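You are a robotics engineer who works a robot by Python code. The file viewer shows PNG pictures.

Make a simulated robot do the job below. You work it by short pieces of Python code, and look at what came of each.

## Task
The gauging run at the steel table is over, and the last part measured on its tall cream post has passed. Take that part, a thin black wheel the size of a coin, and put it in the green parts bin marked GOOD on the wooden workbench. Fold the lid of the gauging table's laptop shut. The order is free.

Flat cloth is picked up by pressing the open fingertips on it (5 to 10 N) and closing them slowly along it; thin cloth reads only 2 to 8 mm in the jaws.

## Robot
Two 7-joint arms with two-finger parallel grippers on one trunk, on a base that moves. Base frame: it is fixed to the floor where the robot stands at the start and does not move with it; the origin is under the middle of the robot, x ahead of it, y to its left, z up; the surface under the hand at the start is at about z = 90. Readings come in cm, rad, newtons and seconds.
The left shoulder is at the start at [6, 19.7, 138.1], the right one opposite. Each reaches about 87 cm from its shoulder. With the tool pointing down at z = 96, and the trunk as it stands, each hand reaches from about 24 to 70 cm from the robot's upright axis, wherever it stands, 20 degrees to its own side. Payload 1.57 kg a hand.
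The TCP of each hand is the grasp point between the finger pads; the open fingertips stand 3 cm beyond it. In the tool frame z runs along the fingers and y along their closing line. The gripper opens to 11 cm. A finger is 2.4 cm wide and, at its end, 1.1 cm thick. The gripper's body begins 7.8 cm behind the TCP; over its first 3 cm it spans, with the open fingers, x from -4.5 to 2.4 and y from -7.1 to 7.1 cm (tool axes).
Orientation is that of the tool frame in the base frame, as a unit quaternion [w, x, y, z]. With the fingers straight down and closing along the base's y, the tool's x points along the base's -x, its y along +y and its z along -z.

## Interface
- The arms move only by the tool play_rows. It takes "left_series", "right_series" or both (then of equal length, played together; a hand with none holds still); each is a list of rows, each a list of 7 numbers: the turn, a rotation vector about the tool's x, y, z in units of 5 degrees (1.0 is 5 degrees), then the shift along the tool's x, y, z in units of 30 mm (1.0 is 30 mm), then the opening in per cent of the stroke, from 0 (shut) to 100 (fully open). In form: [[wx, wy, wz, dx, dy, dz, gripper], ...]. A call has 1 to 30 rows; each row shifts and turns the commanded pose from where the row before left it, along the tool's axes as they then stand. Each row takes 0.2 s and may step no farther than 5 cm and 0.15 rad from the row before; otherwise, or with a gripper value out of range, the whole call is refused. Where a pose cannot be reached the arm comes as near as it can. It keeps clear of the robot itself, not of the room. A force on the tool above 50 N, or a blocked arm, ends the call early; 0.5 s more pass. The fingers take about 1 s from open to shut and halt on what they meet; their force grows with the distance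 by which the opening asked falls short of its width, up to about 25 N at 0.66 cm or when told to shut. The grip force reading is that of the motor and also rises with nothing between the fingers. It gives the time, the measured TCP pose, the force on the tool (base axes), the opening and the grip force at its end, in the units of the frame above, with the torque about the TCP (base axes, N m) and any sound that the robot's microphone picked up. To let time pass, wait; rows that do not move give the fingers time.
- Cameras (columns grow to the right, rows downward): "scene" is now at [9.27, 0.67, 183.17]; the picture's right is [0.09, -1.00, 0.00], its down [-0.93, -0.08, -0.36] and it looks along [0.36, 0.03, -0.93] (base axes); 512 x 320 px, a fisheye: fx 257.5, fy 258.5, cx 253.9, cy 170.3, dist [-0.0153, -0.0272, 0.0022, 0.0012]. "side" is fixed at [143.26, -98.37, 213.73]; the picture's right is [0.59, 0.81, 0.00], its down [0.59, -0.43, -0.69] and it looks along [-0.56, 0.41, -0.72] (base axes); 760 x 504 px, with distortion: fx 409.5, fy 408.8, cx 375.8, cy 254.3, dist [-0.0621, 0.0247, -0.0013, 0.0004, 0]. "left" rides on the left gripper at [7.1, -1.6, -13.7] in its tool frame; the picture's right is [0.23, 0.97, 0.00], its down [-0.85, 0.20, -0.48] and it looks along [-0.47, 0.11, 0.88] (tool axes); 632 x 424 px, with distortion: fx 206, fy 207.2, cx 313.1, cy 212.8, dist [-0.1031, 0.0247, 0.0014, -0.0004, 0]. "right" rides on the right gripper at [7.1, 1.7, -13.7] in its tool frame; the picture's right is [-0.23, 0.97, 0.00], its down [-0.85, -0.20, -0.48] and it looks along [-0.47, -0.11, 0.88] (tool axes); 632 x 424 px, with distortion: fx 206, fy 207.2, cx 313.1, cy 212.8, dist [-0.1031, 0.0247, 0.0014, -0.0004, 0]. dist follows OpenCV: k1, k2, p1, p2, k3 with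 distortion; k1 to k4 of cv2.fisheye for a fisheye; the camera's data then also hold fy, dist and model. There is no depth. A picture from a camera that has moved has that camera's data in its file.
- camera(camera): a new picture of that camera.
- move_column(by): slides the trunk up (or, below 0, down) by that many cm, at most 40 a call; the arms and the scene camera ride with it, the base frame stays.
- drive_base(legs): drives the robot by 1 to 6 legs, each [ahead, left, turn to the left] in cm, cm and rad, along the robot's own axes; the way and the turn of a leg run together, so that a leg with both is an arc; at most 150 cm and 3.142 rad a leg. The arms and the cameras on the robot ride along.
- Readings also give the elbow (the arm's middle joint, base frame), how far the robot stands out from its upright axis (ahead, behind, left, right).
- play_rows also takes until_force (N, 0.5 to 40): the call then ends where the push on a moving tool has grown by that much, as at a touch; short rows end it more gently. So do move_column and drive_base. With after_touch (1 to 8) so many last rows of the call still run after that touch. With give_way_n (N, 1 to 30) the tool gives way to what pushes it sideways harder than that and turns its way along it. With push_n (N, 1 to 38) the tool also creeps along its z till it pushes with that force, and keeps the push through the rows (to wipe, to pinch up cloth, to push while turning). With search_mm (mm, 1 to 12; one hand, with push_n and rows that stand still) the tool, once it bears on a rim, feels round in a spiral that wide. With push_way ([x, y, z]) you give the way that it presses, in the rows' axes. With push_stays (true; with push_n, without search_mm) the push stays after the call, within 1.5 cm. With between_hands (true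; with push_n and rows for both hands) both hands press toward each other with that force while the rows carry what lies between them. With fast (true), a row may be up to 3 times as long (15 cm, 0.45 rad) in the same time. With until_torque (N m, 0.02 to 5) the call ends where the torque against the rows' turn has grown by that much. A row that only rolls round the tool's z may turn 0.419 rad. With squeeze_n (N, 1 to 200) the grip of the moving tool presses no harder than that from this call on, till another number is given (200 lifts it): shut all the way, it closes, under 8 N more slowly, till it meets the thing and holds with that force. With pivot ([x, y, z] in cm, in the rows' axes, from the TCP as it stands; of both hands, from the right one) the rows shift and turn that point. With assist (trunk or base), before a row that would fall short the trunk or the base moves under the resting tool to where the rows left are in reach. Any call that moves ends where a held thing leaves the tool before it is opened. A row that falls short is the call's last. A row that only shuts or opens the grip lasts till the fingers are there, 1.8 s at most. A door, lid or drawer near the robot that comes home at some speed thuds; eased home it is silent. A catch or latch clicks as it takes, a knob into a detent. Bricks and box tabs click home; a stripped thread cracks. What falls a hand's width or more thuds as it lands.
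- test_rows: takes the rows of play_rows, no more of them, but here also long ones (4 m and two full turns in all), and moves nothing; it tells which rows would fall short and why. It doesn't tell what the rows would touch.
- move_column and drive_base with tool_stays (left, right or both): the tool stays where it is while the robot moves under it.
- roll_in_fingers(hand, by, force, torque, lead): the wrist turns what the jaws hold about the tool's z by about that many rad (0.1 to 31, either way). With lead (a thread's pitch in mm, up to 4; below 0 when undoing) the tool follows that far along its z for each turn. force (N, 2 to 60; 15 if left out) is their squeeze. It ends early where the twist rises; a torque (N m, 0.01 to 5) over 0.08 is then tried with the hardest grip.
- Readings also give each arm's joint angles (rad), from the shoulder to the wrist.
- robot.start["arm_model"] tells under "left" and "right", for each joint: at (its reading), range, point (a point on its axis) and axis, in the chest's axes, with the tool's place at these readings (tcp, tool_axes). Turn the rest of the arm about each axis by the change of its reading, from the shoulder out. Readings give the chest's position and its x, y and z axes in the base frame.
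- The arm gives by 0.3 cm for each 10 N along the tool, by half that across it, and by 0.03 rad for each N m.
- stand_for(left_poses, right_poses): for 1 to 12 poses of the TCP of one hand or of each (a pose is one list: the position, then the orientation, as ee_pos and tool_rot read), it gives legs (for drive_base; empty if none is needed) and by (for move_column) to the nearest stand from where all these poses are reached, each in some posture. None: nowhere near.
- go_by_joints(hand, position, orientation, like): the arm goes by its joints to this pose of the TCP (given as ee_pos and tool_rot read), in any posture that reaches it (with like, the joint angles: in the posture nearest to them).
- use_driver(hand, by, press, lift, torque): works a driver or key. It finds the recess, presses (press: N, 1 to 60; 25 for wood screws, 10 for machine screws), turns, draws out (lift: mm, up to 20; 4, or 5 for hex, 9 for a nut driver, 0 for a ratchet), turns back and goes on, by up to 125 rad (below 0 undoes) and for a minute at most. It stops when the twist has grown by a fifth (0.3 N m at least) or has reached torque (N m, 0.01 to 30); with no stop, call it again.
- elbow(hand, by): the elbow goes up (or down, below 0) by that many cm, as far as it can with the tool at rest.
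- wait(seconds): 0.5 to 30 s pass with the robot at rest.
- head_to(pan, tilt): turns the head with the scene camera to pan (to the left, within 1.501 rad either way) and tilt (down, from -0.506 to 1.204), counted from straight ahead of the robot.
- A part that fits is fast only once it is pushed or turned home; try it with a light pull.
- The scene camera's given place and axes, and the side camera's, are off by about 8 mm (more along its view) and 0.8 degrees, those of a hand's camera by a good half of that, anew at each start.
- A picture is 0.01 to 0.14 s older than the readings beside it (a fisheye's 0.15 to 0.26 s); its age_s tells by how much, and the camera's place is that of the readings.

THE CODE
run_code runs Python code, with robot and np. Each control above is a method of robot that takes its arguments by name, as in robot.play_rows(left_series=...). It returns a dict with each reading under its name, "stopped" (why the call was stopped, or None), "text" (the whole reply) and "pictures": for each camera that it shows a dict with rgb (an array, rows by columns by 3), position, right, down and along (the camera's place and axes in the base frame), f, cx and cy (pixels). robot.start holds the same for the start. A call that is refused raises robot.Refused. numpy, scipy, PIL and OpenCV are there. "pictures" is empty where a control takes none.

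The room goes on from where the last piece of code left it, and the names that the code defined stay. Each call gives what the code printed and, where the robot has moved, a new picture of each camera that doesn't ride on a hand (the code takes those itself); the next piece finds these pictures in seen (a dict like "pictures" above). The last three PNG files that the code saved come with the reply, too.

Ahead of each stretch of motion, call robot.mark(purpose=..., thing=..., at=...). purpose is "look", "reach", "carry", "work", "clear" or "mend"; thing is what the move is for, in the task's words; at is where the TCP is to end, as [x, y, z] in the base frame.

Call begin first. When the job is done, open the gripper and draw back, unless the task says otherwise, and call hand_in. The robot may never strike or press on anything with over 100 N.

Request:
begin()

```text
The code runs in /workdir/runs/start0.
t: 0.0
left_ee_pos: [38.07, 29.93, 129.93]
left_tool_rot: [0.0, 0.0, 1.0, 0.0]
left_contact_force: [-0.5, -0.1, -0.6]
left_ft_torque: [0.03, -0.01, -0.01]
left_width: 11.01
left_grip_force: 0.0
left_joint angles: [0.276, 0.073, -0.033, 2.094, 0.003, 0.974, -0.311]
left_elbow: [11.81, 21.4, 168.95]
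right_ee_pos: [44.81, -4.43, 131.36]
right_tool_rot: [-0.001, 0.001, 1.0, 0.0]
right_contact_force: [0.1, 0.1, 0.8]
right_ft_torque: [-0.02, 0.03, -0.01]
right_width: 11.01
right_grip_force: 0.0
right_joint angles: [-0.394, 0.29, -0.023, 1.754, 0.007, 1.098, 0.368]
right_elbow: [17.44, -15.24, 166.77]
trunk travel left (down, up): [-87.6, 11.4]
robot x, y, heading: [0.22, -0.13, -0.001]
stands out: [49.7, 29.0, 37.1, 28.4]
chest position: [0.29, 0.1, 137.92]
chest axes: [[1.0, 0.0, -0.0017], [0.0, 1.0, -0.0008], [0.0017, 0.0008, 1.0]]
head pan, tilt: [0.087, 1.201]
at 0 s; pictures: scene, side
```

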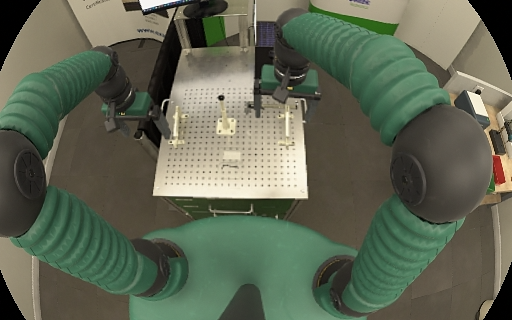

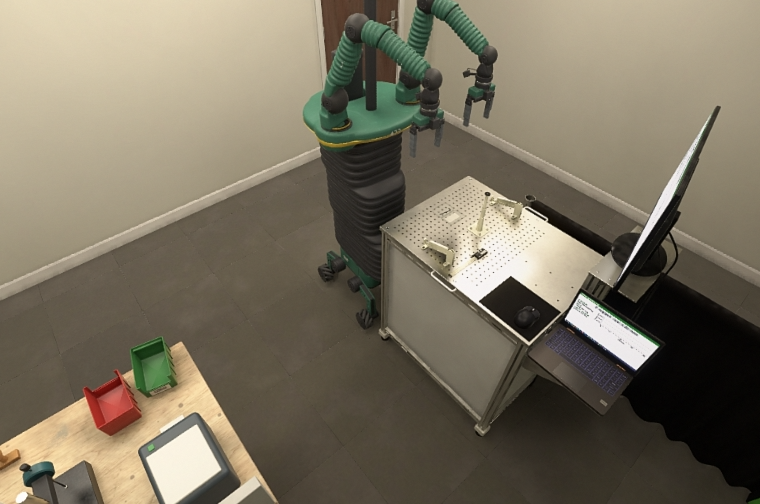

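```python
import numpy as np, cv2
from PIL import Image
print(robot.start.keys())
print(robot.start['arm_model'])
P={}
for c in ['scene','side','left','right']:
    r=robot.camera(camera=c)
    P[c]=r['pictures'][c]
    print(c,{k:v for k,v in P[c].items() if k!='rgb'})
def save(p,name,box=None,s=2):
    im=Image.fromarray(p['rgb'])
    if box: im=im.crop(box)
    im=im.resize((int(im.width*s),int(im.height*s)),Image.BICUBIC)
    im.save(name)
save(P['side'],'a.png',s=2)
save(P['left'],'b.png',s=2)
save(P['right'],'c.png',s=2)
```

```text
dict_keys(['stopped', 'text', 't', 'left_ee_pos', 'left_tool_rot', 'left_contact_force', 'left_ft_torque', 'left_width', 'left_grip_force', 'left_joint angles', 'left_elbow', 'right_ee_pos', 'right_tool_rot', 'right_contact_force', 'right_ft_torque', 'right_width', 'right_grip_force', 'right_joint angles', 'right_elbow', 'trunk travel left (down, up)', 'robot x, y, heading', 'stands out', 'chest position', 'chest axes', 'head pan, tilt', 'pictures', 'arm_model'])
{'left': {'at': [0.27663, 0.07383, -0.03246, 2.09387, 0.00314, 0.9732, -0.31084], 'range': [[-2.25147, 2.25147], [-0.31416, 2.70526], [-2.56563, 2.56563], [0.03491, 2.56563], [-2.86234, 2.86234], [-2.00713, 2.00713], [-3.00197, 3.00197]], 'point': [[5.78, 19.62, -9.88], [5.76, 19.61, 0.12], [6.4, 19.79, 9.42], [11.28, 21.29, 30.85], [20.99, 24.39, 28.24], [37.57, 29.72, 16.45], [37.59, 29.72, 9.45]], 'axis': [[-0.0017, -0.0008, 1.0], [-0.273, 0.962, 0.0003], [-0.0693, -0.0193, -0.9974], [-0.3041, 0.9526, 0.0026], [-0.7885, -0.2532, 0.5605], [-0.3057, 0.9521, 0.0001], [-0.0025, -0.0009, 1.0]], 'slides': [False, False, False, False, False, False, False], 'tcp': [37.63, 29.74, -7.85], 'tool_axes': [[-1.0, 0.0001, -0.0025], [0.0001, 1.0, 0.0009], [0.0025, 0.0009, -1.0]]}, 'right':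 {'at': [-0.3941, 0.29042, -0.02217, 1.75336, 0.00716, 1.09711, 0.36879], 'range': [[-2.25147, 2.25147], [-0.31416, 2.70526], [-2.56563, 2.56563], [0.03491, 2.56563], [-2.86234, 2.86234], [-2.00713, 2.00713], [-3.00197, 3.00197]], 'point': [[5.78, -19.82, -9.91], [5.76, -19.83, 0.09], [8.21, -18.81, 9.02], [17.09, -15.21, 28.86], [26.81, -11.41, 27.53], [44.29, -4.64, 17.99], [44.31, -4.63, 10.99]], 'axis': [[0.0017, 0.0008, -1.0], [-0.384, 0.9233, 0.0001], [0.2627, 0.1092, 0.9587], [-0.3643, 0.9313, -0.0062], [0.8309, 0.322, -0.4537], [-0.3613, 0.9325, 0.0002], [0.0025, 0.0012, -1.0]], 'slides': [False, False, False, False, False, False, False], 'tcp': [44.35, -4.61, -6.31], 'tool_axes': [[-1.0, -0.0008, -0.0025], [-0.0008, 1.0, 0.0012], [0.0025, 0.0012, -1.0]]}}
scene {'position': array([  9.27,   0.67, 183.17]), 'right': array([ 8.720e-02, -9.962e-01,  7.000e-04]), 'down': array([-0.9291, -0.0815, -0.3607]), 'along': array([ 0.3594,  0.0308, -0.9327]), 'f': 257.5, 'cx': 253.9, 'cy': 170.3, 'fy': 258.5, 'dist': array([-0.0153, -0.0272,  0.0022,  0.0012]), 'model': 'fisheye', 'age_s': 0.21}
side {'position': array([143.26, -98.37, 213.73]), 'right': array([0.5887, 0.8084, 0.    ]), 'down': array([ 0.586 , -0.4268, -0.6888]), 'along': array([-0.5568,  0.4055, -0.7249]), 'f': 409.5, 'cx': 375.8, 'cy': 254.3, 'fy': 408.8, 'dist': array([-0.0621,  0.0247, -0.0013,  0.0004,  0.    ]), 'model': 'radial', 'age_s': 0.039}
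left {'position': array([ 31.03,  28.31, 143.53]), 'right': array([-2.254e-01,  9.743e-01,  6.000e-04]), 'down': array([0.8561, 0.1978, 0.4774]), 'along': array([ 0.4649,  0.1081, -0.8787]), 'f': 206.0, 'cx': 313.1, 'cy': 212.8, 'fy': 207.2, 'dist': array([-0.1031,  0.0247,  0.0014, -0.0004,  0.    ]), 'model': 'radial', 'age_s': 0.031}
right {'position': array([ 37.72,  -2.75, 145.21]), 'right': array([ 0.2266,  0.974 , -0.0013]), 'down': array([ 0.8553, -0.1983,  0.4787]), 'along': array([ 0.4661, -0.1096, -0.8779]), 'f': 206.0, 'cx': 313.1, 'cy': 212.8, 'fy': 207.2, 'dist': array([-0.1031,  0.0247,  0.0014, -0.0004,  0.    ]), 'model': 'radial', 'age_s': 0.027}
at 0 s; pictures: a.png, b.png, c.png
```

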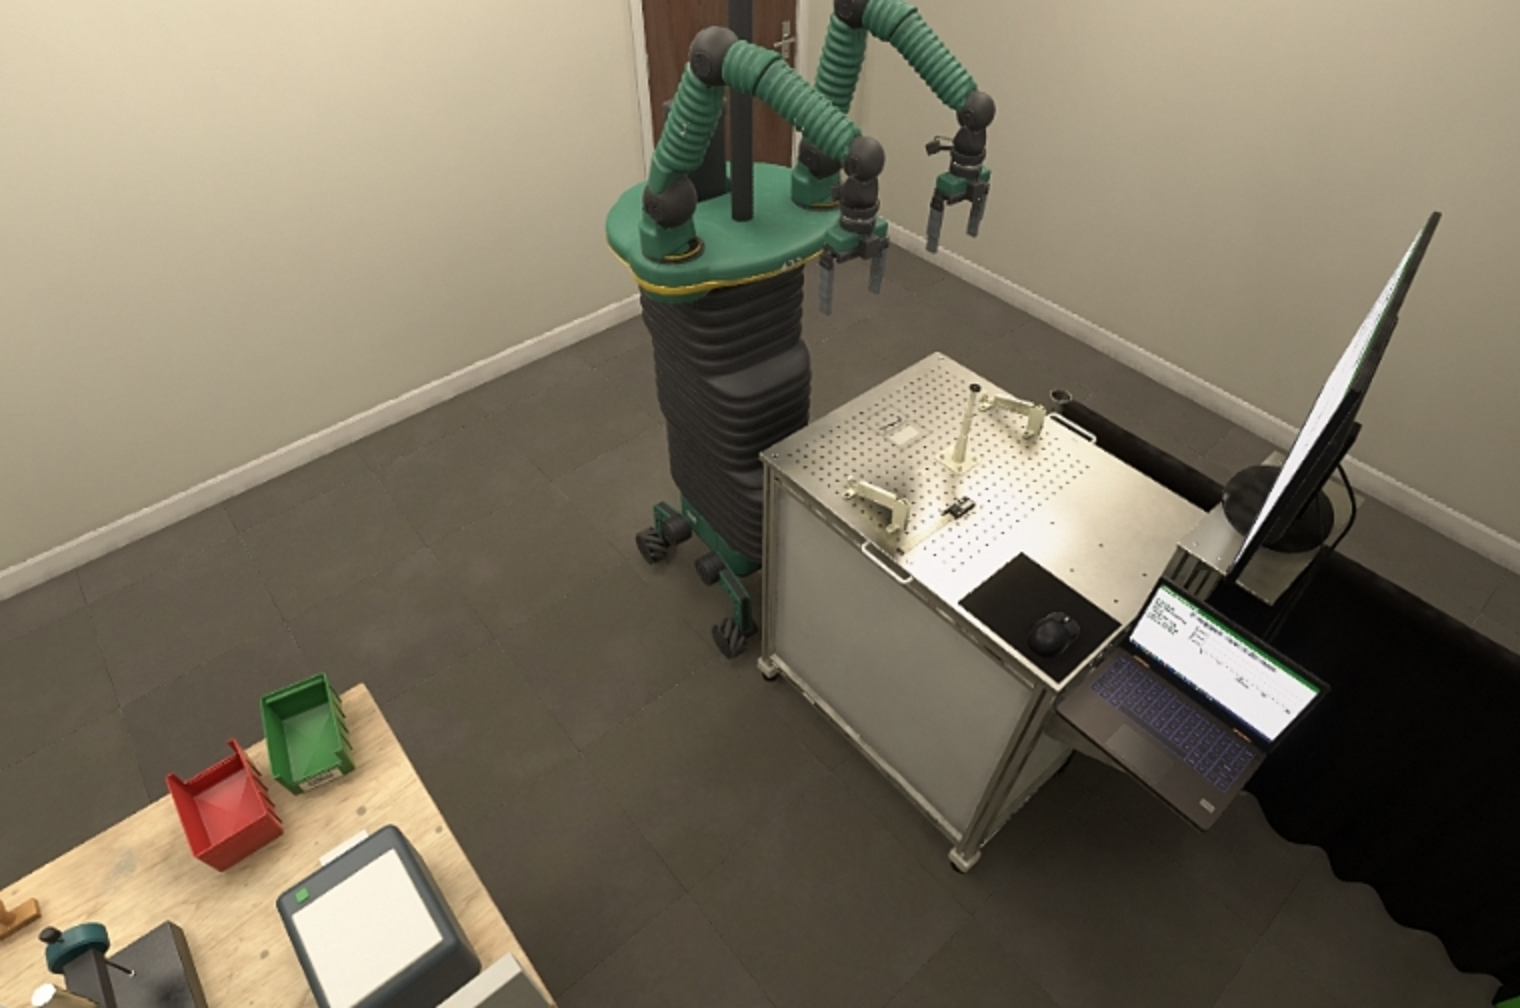

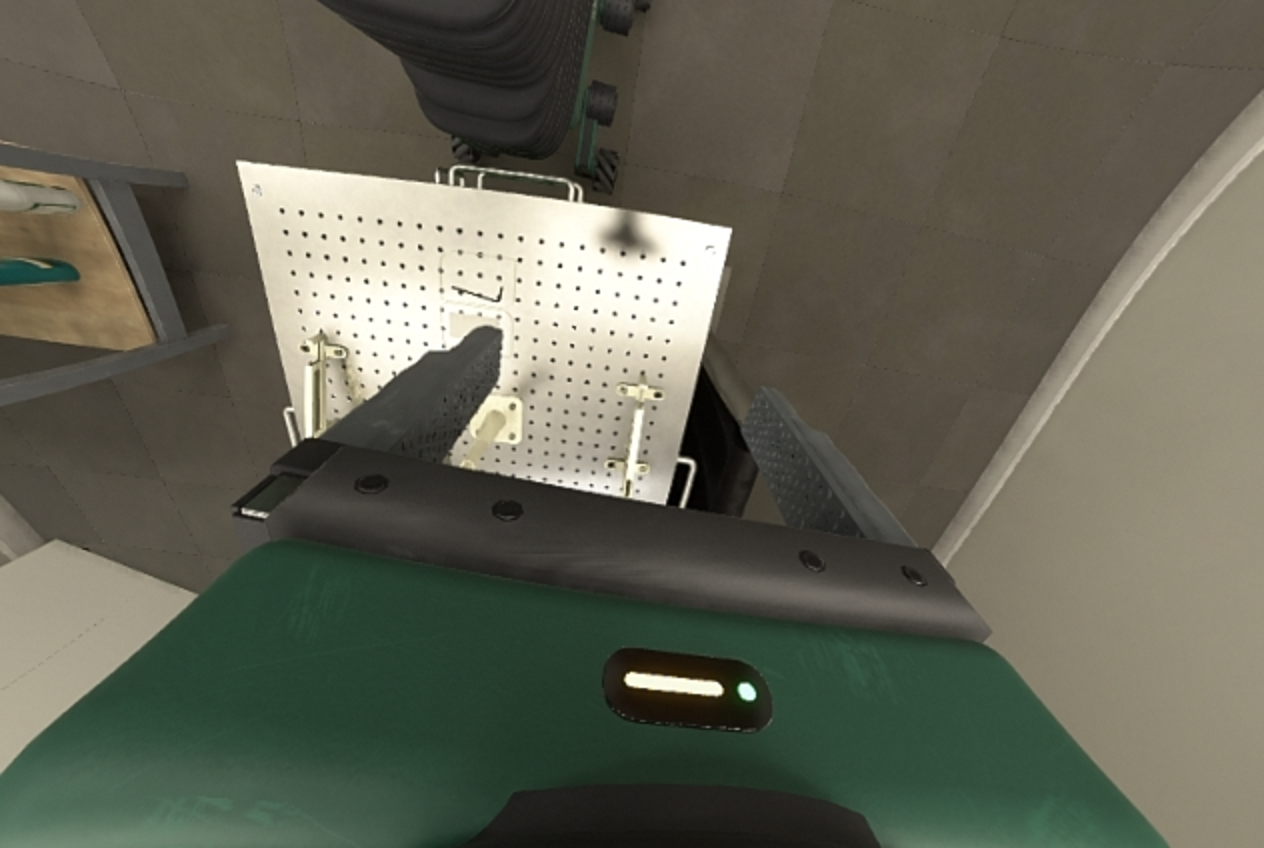

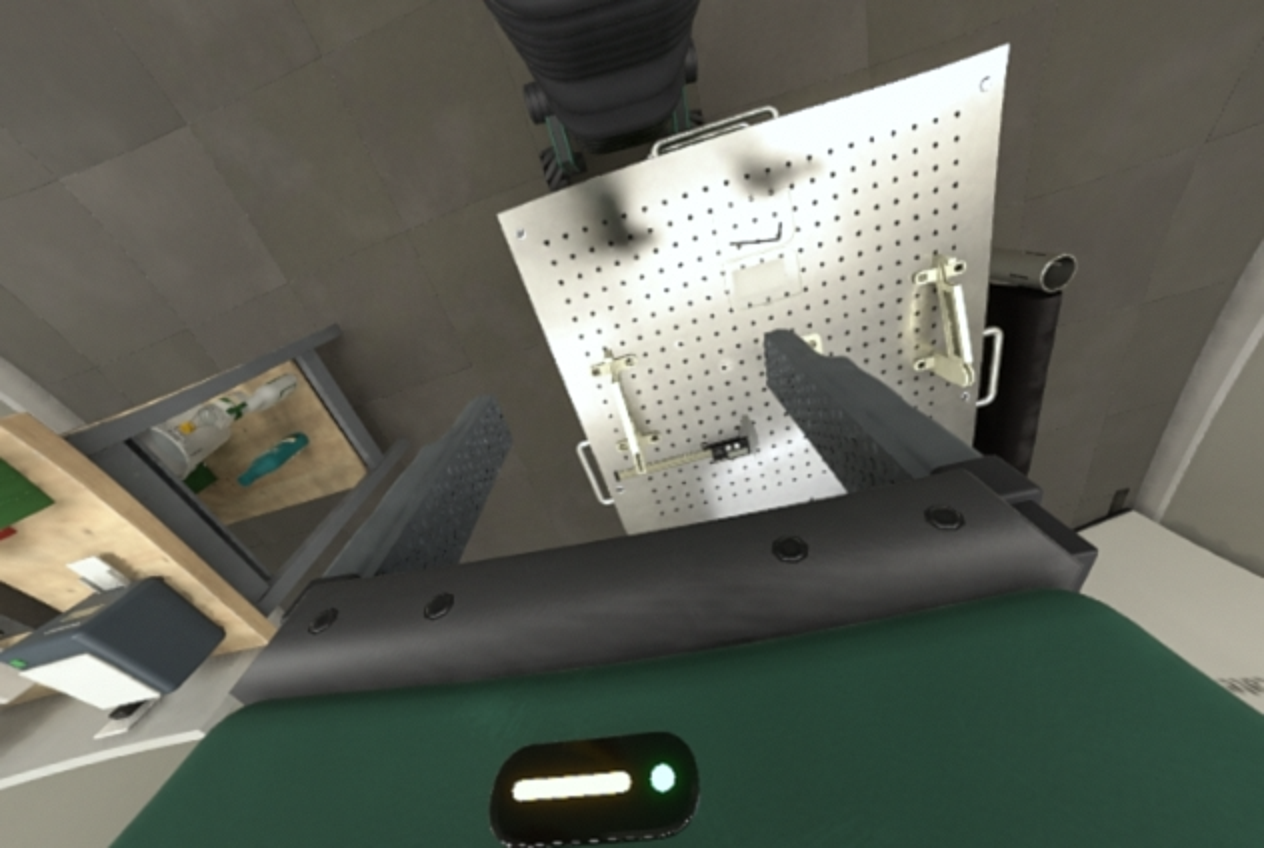

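```python
from scipy.spatial.transform import Rotation as Rot
from PIL import ImageDraw
def K(p): return np.array([[p['f'],0,p['cx']],[0,p.get('fy',p['f']),p['cy']],[0,0,1.]])
def Rc(p):
    R=np.array([p['right'],p['down'],p['along']]).T
    u,s,vt=np.linalg.svd(R); return u@vt
def ray(p,u,v):
    pt=np.array([[[u,v]]],float)
    if p['model']=='fisheye': n=cv2.fisheye.undistortPoints(pt,K(p),np.array(p['dist'],float))[0,0]
    else: n=cv2.undistortPointsIter(pt,K(p),np.array(p['dist'],float),None,None,(3,100,1e-9))[0,0]
    d=Rc(p)@np.array([n[0],n[1],1.]); return np.array(p['position'],float),d/np.linalg.norm(d)
def proj(p,X):
    X=np.atleast_2d(np.array(X,float)); c=(X-p['position'])@Rc(p)
    if p['model']=='fisheye': o=cv2.fisheye.projectPoints(c.reshape(-1,1,3),np.zeros(3),np.zeros(3),K(p),np.array(p['dist'],float))[0]
    else: o=cv2.projectPoints(c.reshape(-1,1,3),np.zeros(3),np.zeros(3),K(p),np.array(p['dist'],float))[0]
    return o.reshape(-1,2)
def onz(p,u,v,z):
    o,d=ray(p,u,v); return o+d*(z-o[2])/d[2]
def tri(obs):
    A=np.zeros((3,3));b=np.zeros(3);rs=[]
    for p,u,v in obs:
        o,d=ray(p,u,v);M=np.eye(3)-np.outer(d,d);A+=M;b+=M@o;rs.append((o,M))
    X=np.linalg.solve(A,b); return X,[round(float(np.linalg.norm(M@(X-o))),2) for o,M in rs]
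def zoom(p,name,box,s=8,pts=None,gain=1.0,step=10,gamma=1.0):
    x0,y0,x1,y1=box
    a=np.clip(255*(p['rgb']/255.*gain)**gamma,0,255).astype(np.uint8)
    im=Image.fromarray(a).crop(box).resize((int((x1-x0)*s),int((y1-y0)*s)),Image.BICUBIC)
    d=ImageDraw.Draw(im)
    for x in range((x0//step+1)*step,x1,step):
        X=(x-x0+.5)*s; d.line([X,0,X,8],fill=(255,0,0)); d.text((X+2,8),str(x),fill=(255,0,0))
    for y in range((y0//step+1)*step,y1,step):
        Y=(y-y0+.5)*s; d.line([0,Y,8,Y],fill=(255,0,0)); d.text((10,Y-5),str(y),fill=(255,0,0))
    if pts is not None:
        for u,v in pts:
            X=(u-x0+.5)*s;Y=(v-y0+.5)*s; d.ellipse([X-2,Y-2,X+2,Y+2],fill=(255,0,255))
    im.save(name)
np.set_printoptions(precision=2,suppress=True)
zoom(P['side'],'a.png',(420,170,540,280),s=9)
zoom(P['scene'],'b.png',(150,70,315,210),s=8)
zoom(P['scene'],'c.png',(0,0,512,320),s=3,step=50)
```

```text
at 0 s; pictures: a.png, b.png, c.png
```

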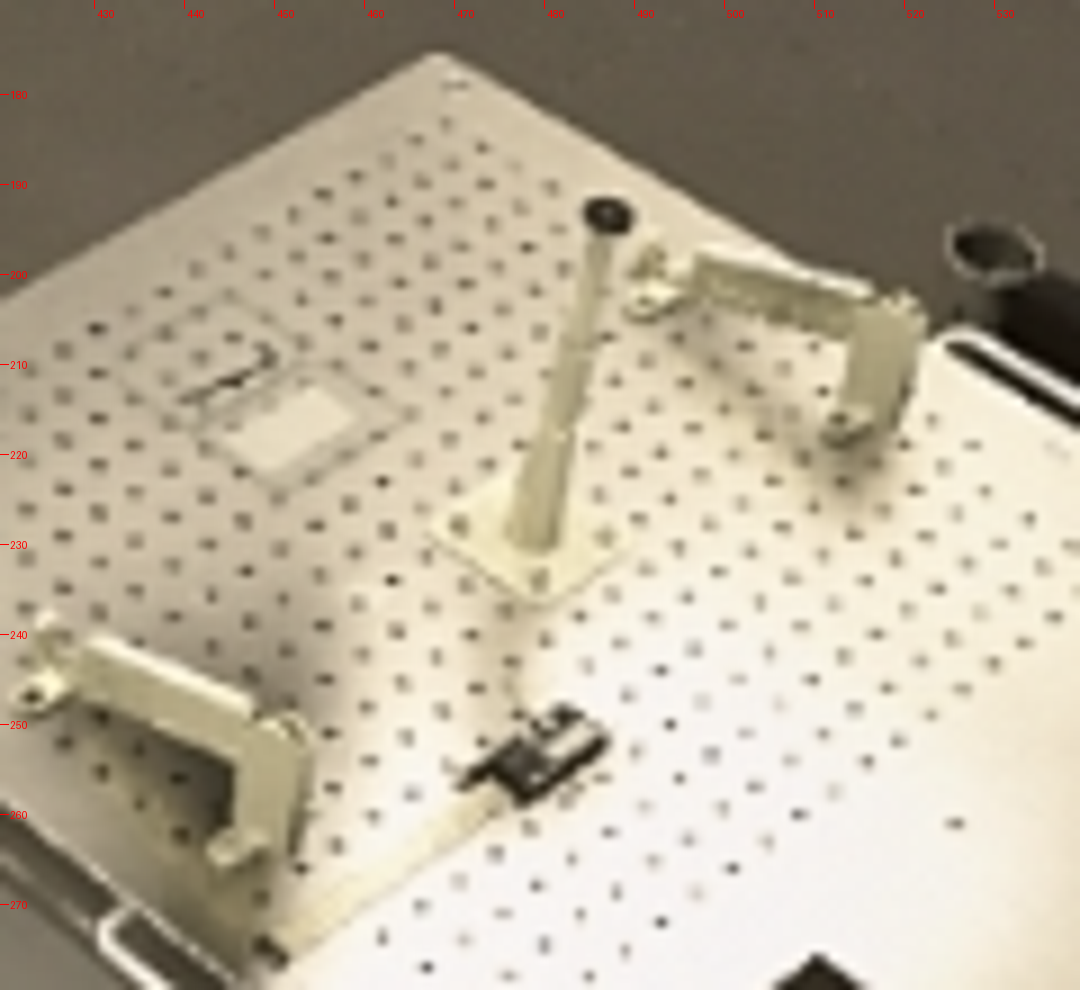

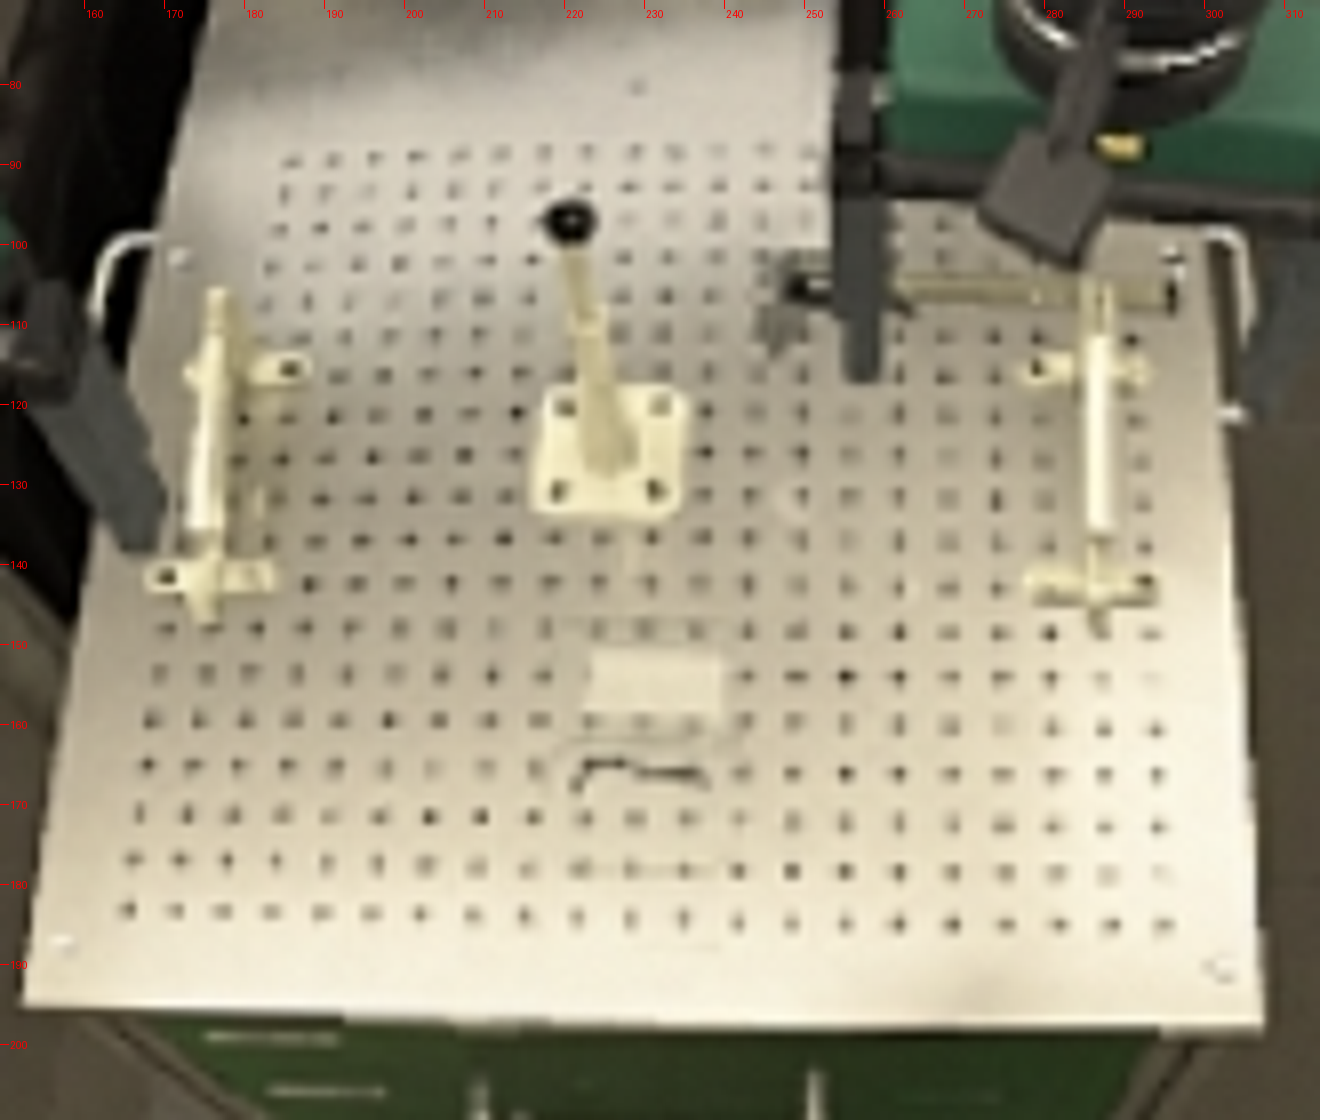

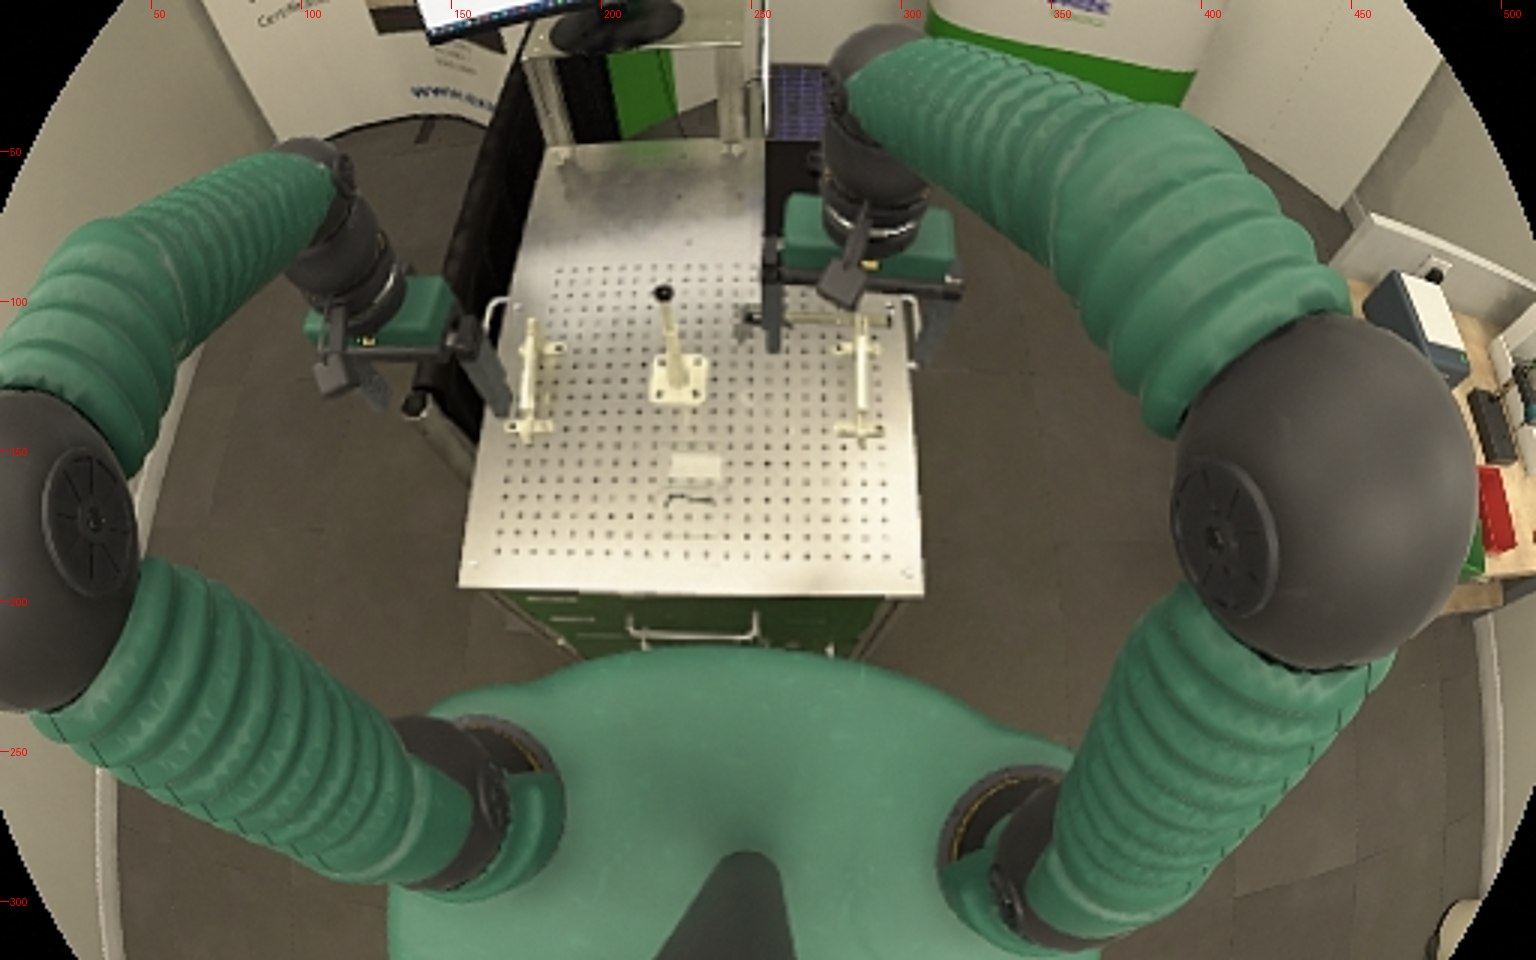

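```python
S,D,L,R_=P['scene'],P['side'],P['left'],P['right']
print('wheel',tri([(S,220.6,97),(D,487,193.5)]))
print('post base',tri([(S,225.6,125.5),(D,478.7,228.5)]))
print('corner near left',tri([(S,152.5,195),(D,468,175.3),(L,365.5,114),(R_,504,22)]))
print('corner near right',tri([(S,307.5,198),(D,379.5,227.5),(L,118,80),(R_,249,107)]))
print('hand cams only', tri([(L,365.5,114),(R_,504,22)]),tri([(L,118,80),(R_,249,107)]))
for n,(u,v) in dict(nl=(468,175.3),nr=(379.5,227.5),fr=(529,345)).items(): print(n,onz(D,u,v,90))
zoom(D,'a.png',(505,240,685,430),s=6)
zoom(D,'b.png',(60,320,240,460),s=7)
zoom(D,'c.png',(570,90,740,310),s=5,gamma=0.6)
```

```text
wheel (array([ 63.18,  16.65, 110.71]), [0.59, 0.59])
post base (array([63.22, 16.76, 91.12]), [0.53, 0.53])
corner near left (array([30.64, 41.76, 90.39]), [0.95, 0.41, 0.81, 0.39])
corner near right (array([ 35.25, -17.96,  89.98]), [0.69, 0.47, 0.41, 0.62])
hand cams only (array([30.34, 40.84, 91.26]), [0.07, 0.07]) (array([ 34.82, -18.3 ,  89.96]), [0.1, 0.1])
nl [30.81 42.07 90.  ]
nr [ 35.89 -18.14  90.  ]
fr [114.79 -11.81  90.  ]
at 0 s; pictures: a.png, b.png, c.png
```

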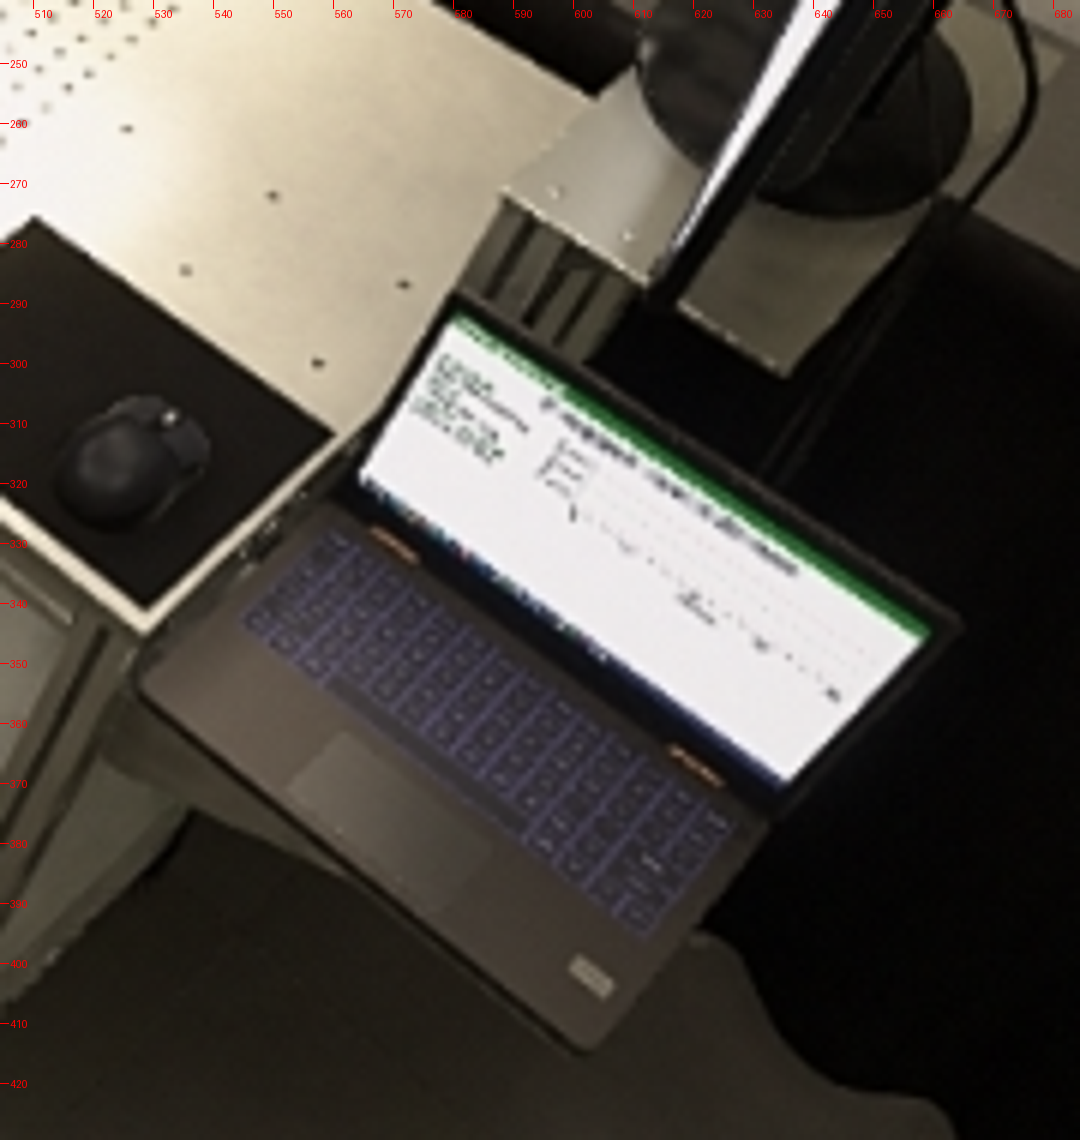

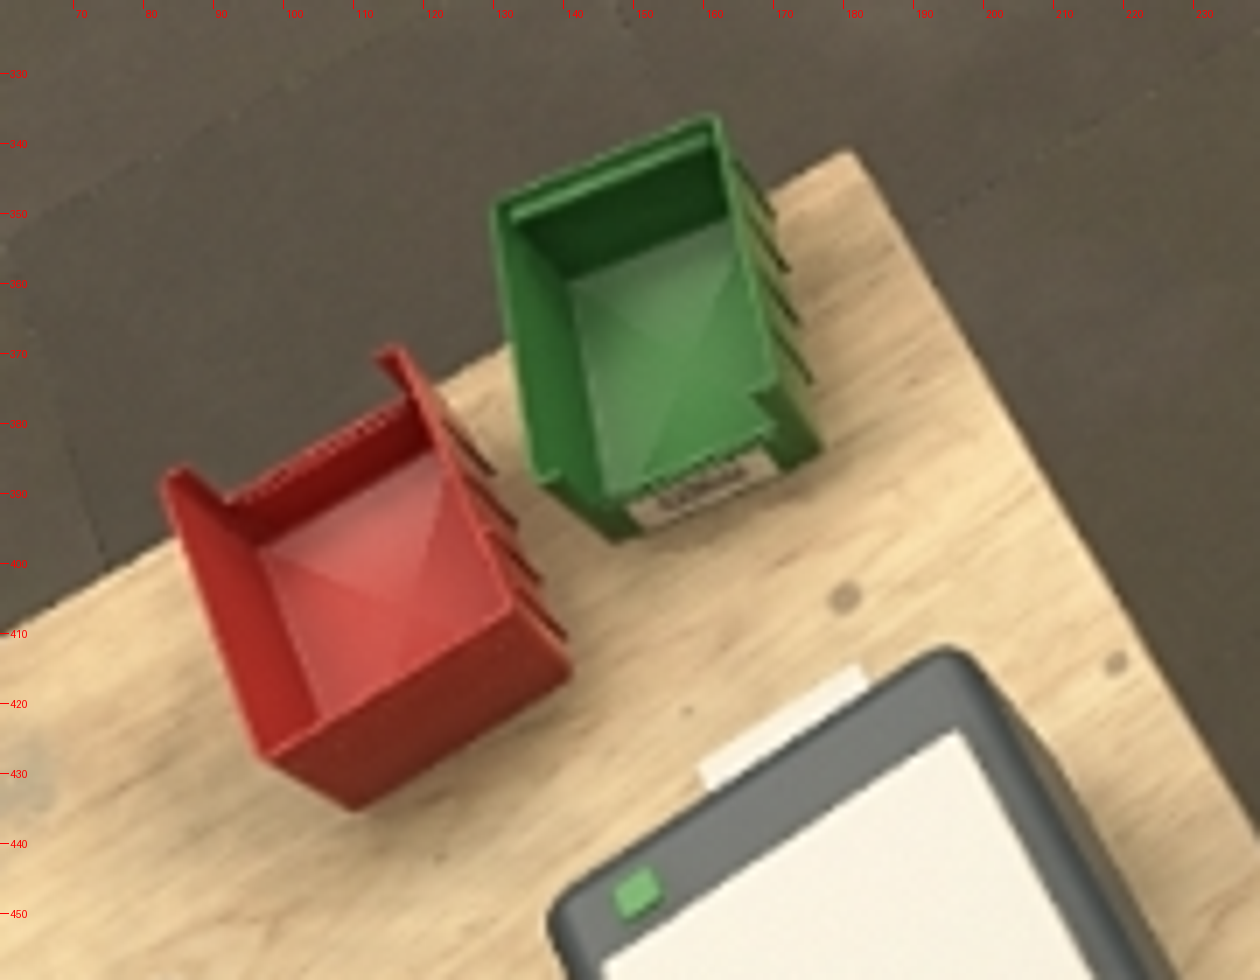

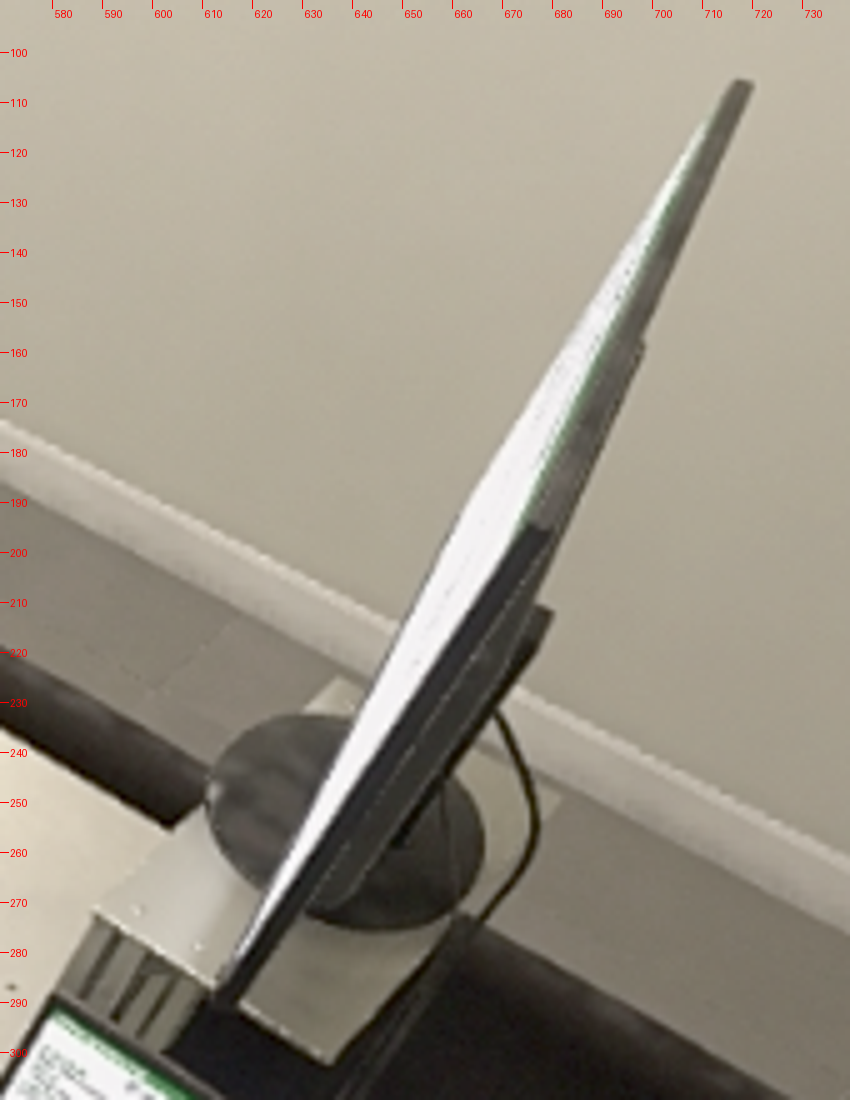

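```python
zoom(R_,'a.png',(0,140,220,400),s=5)
print('bench corner',tri([(D,181,341),(R_,12,206)]))
def topview(p,z,xr,yr,s,name,gamma=1.0,grid=20):
    xs=np.arange(xr[1],xr[0],-1/s); ys=np.arange(yr[1],yr[0],-1/s)
    X,Y=np.meshgrid(xs,ys,indexing='ij')
    W=np.stack([X.ravel(),Y.ravel(),np.full(X.size,z)],1)
    uv=proj(p,W).astype(np.float32)
    c=(W-p['position'])@Rc(p)
    bad=(c[:,2]<1)|(np.hypot(c[:,0],c[:,1])/np.maximum(c[:,2],1e-3)>2.4)
    uv[bad]=-100
    uv=uv.reshape(len(xs),len(ys),2)
    a=np.clip(255*(p['rgb']/255.)**gamma,0,255).astype(np.uint8)
    im=Image.fromarray(cv2.remap(a,uv[...,0].copy(),uv[...,1].copy(),cv2.INTER_CUBIC)); d=ImageDraw.Draw(im,'RGBA')
    for x in range(int(np.ceil(xr[0]/grid))*grid,int(xr[1]),grid):
        r=(xr[1]-x)*s; d.line([0,r,im.width,r],fill=(0,255,255,70)); d.text((2,r),f'x{x}',fill=(255,0,0))
    for y in range(int(np.ceil(yr[0]/grid))*grid,int(yr[1]),grid):
        c=(yr[1]-y)*s; d.line([c,0,c,im.height],fill=(0,255,255,70)); d.text((c,2),f'y{y}',fill=(255,0,0))
    im.save(name)
topview(D,0,(-130,240),(-200,140),3,'b.png')
topview(D,90,(-20,180),(-180,80),5,'c.png')
```

```text
bench corner (array([  41.49, -109.32,   88.77]), [0.41, 0.41])
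at 0 s; pictures: a.png, b.png, c.png
```

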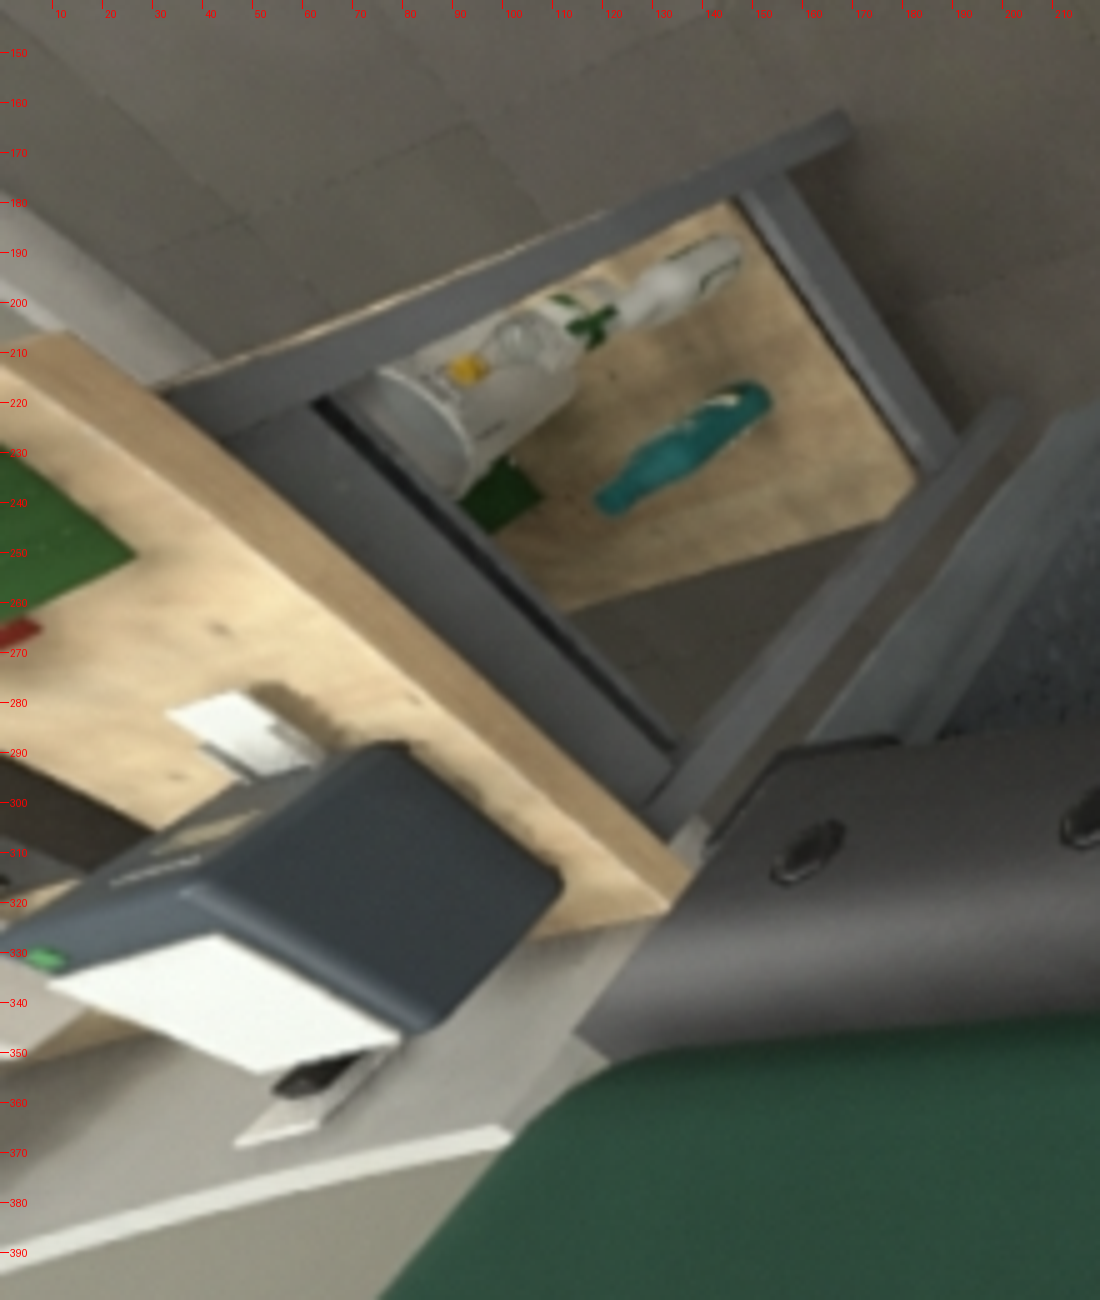

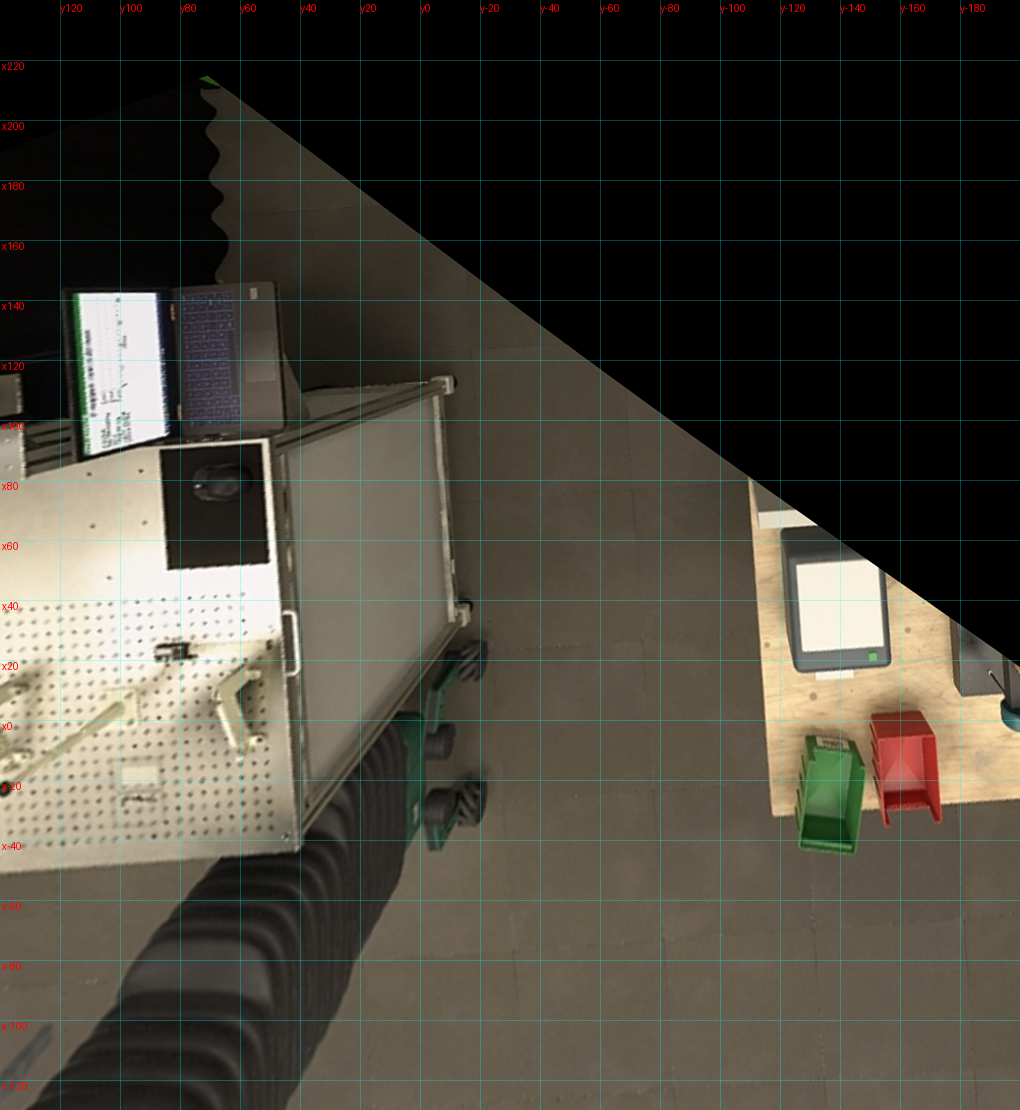

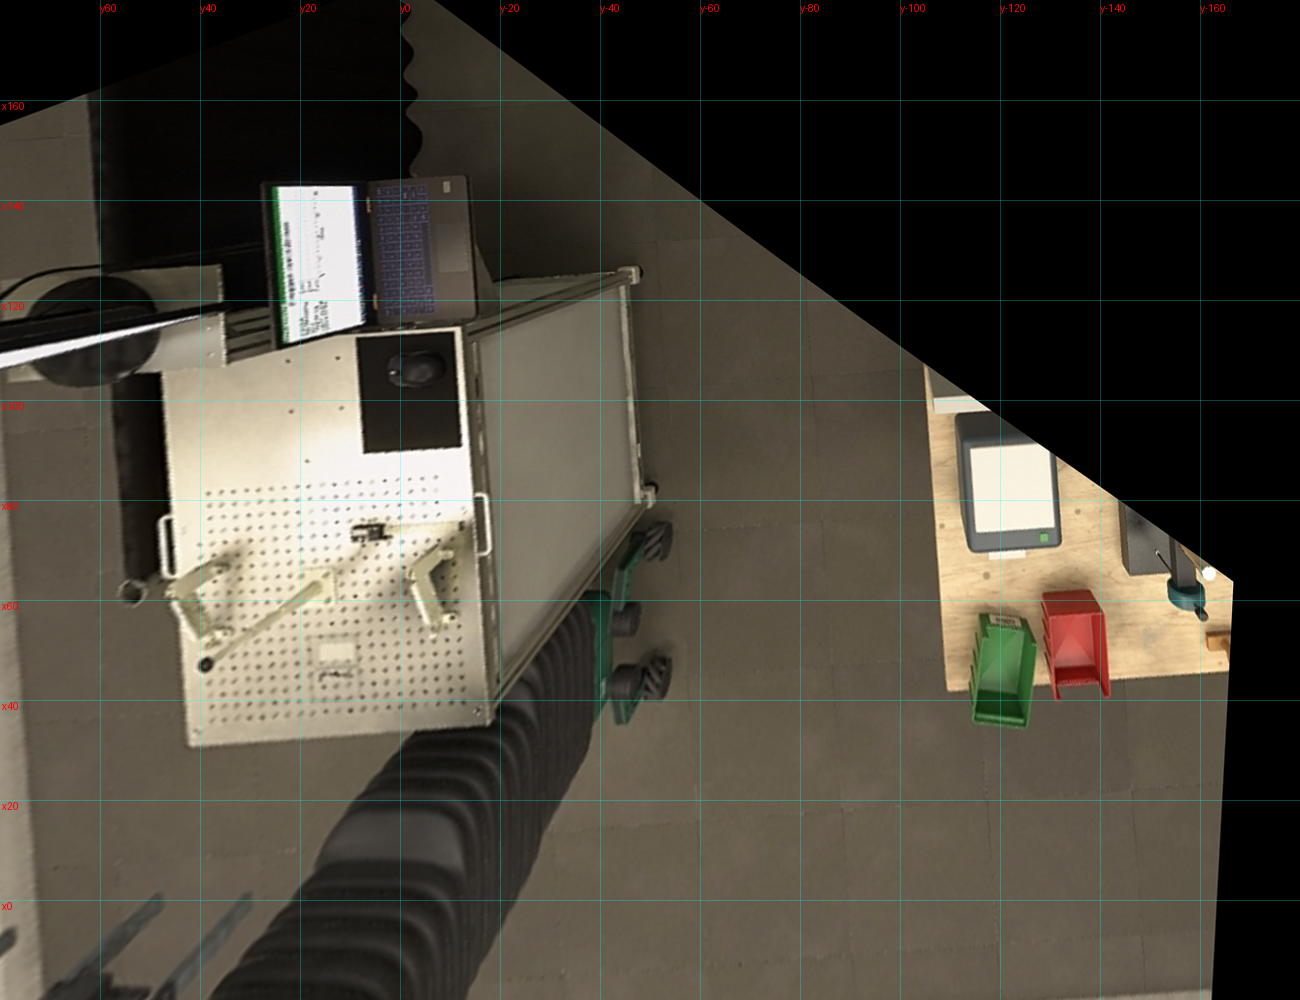

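```python
from scipy.spatial.transform import Slerp
from scipy.interpolate import CubicSpline, PchipInterpolator
st=dict(robot.start)
def q2R(q): return Rot.from_quat([q[1],q[2],q[3],q[0]])
def R2q(R):
    q=R.as_quat(); return [float(q[3]),float(q[0]),float(q[1]),float(q[2])]
def pose(h): return np.array(st[h+'_ee_pos'],float), q2R(st[h+'_tool_rot'])
def upd(r,show=True):
    st.update({k:v for k,v in r.items()})
    if show: print(r['text'])
    return r
def rows_from(p,R,seq):
    rows=[]
    for p2,R2,g in seq:
        w=(R.inv()*R2).as_rotvec()/np.radians(5); d=R.inv().apply(np.array(p2)-p)/3
        rows.append([float(x) for x in (*w,*d,g)]); p,R=np.array(p2),R2
    return rows
def ease(n,a=0.3):
    t=(np.arange(n)+.5)/n; v=np.minimum(1,np.minimum(t,1-t)/a); s=np.cumsum(v); return s/s[-1]
def path(h,wps,n,g0=None,start=None):
    p,R=start if start else pose(h)
    if g0 is None: g0=min(100,st[h+'_width']/11*100)
    ps=np.array([p]+[w[0] for w in wps],float); Rs=Rot.concatenate([R]+[w[1] for w in wps]); gs=[g0]+[w[2] for w in wps]
    dl=np.maximum(np.linalg.norm(np.diff(ps,axis=0),axis=1),[30*(Rs[i].inv()*Rs[i+1]).magnitude() for i in range(len(wps))])+1e-6
    u=np.r_[0,np.cumsum(dl)]/dl.sum(); s=np.clip(ease(n),0,1)
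    pp=PchipInterpolator(u,ps)(s); RR=Slerp(u/u[-1],Rs)(s); gg=np.interp(s,u,gs)
    return rows_from(p,R,[(pp[i],RR[i],gg[i]) for i in range(n)])
DOWN=q2R([0,0,1,0])
def cam(c): return robot.camera(camera=c)['pictures'][c]
rows=path('left',[([63.0,16.6,120.5],DOWN,50)],11)
print(robot.test_rows(left_series=rows)['text'])
robot.mark(purpose='reach',thing='thin black wheel on the tall cream post',at=[63.0,16.6,113.0])
upd(robot.play_rows(left_series=rows))
L1=cam('left')
zoom(L1,'a.png',(0,0,632,424),s=2,step=50,pts=proj(L1,[[63.18,16.65,110.71]]))
zoom(L1,'b.png',(250,110,390,230),s=9)
```

```text
every row is in reach
t: 3.4
left_ee_pos: [62.67, 16.61, 120.79]
left_tool_rot: [-0.002, -0.002, 1.0, 0.001]
left_contact_force: [0.2, -0.5, -0.2]
left_ft_torque: [0.0, 0.01, 0.02]
left_width: 5.6
left_grip_force: 0.1
left_joint angles: [-0.037, 0.911, 0.042, 1.068, -0.038, 1.164, 0.082]
left_elbow: [32.84, 18.66, 154.36]
right_ee_pos: [44.79, -4.43, 131.44]
right_tool_rot: [-0.001, 0.001, 1.0, 0.0]
right_contact_force: [0.1, 0.6, -0.2]
right_ft_torque: [0.01, 0.0, -0.01]
right_width: 11.01
right_grip_force: 0.1
right_joint angles: [-0.394, 0.286, -0.023, 1.756, 0.007, 1.098, 0.37]
right_elbow: [17.16, -15.04, 166.53]
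left joints allow a turn about the tool's z of: [3.491, -3.316]
trunk travel left (down, up): [-87.6, 11.4]
robot x, y, heading: [0.22, -0.13, -0.001]
stands out: [67.2, 28.9, 26.7, 28.4]
chest position: [0.37, 0.0, 137.98]
chest axes: [[1.0, 0.0, -0.0025], [0.0, 1.0, -0.0004], [0.0025, 0.0004, 1.0]]
head pan, tilt: [0.087, 1.201]
at 3 s; pictures: scene, side, a.png, b.png
```

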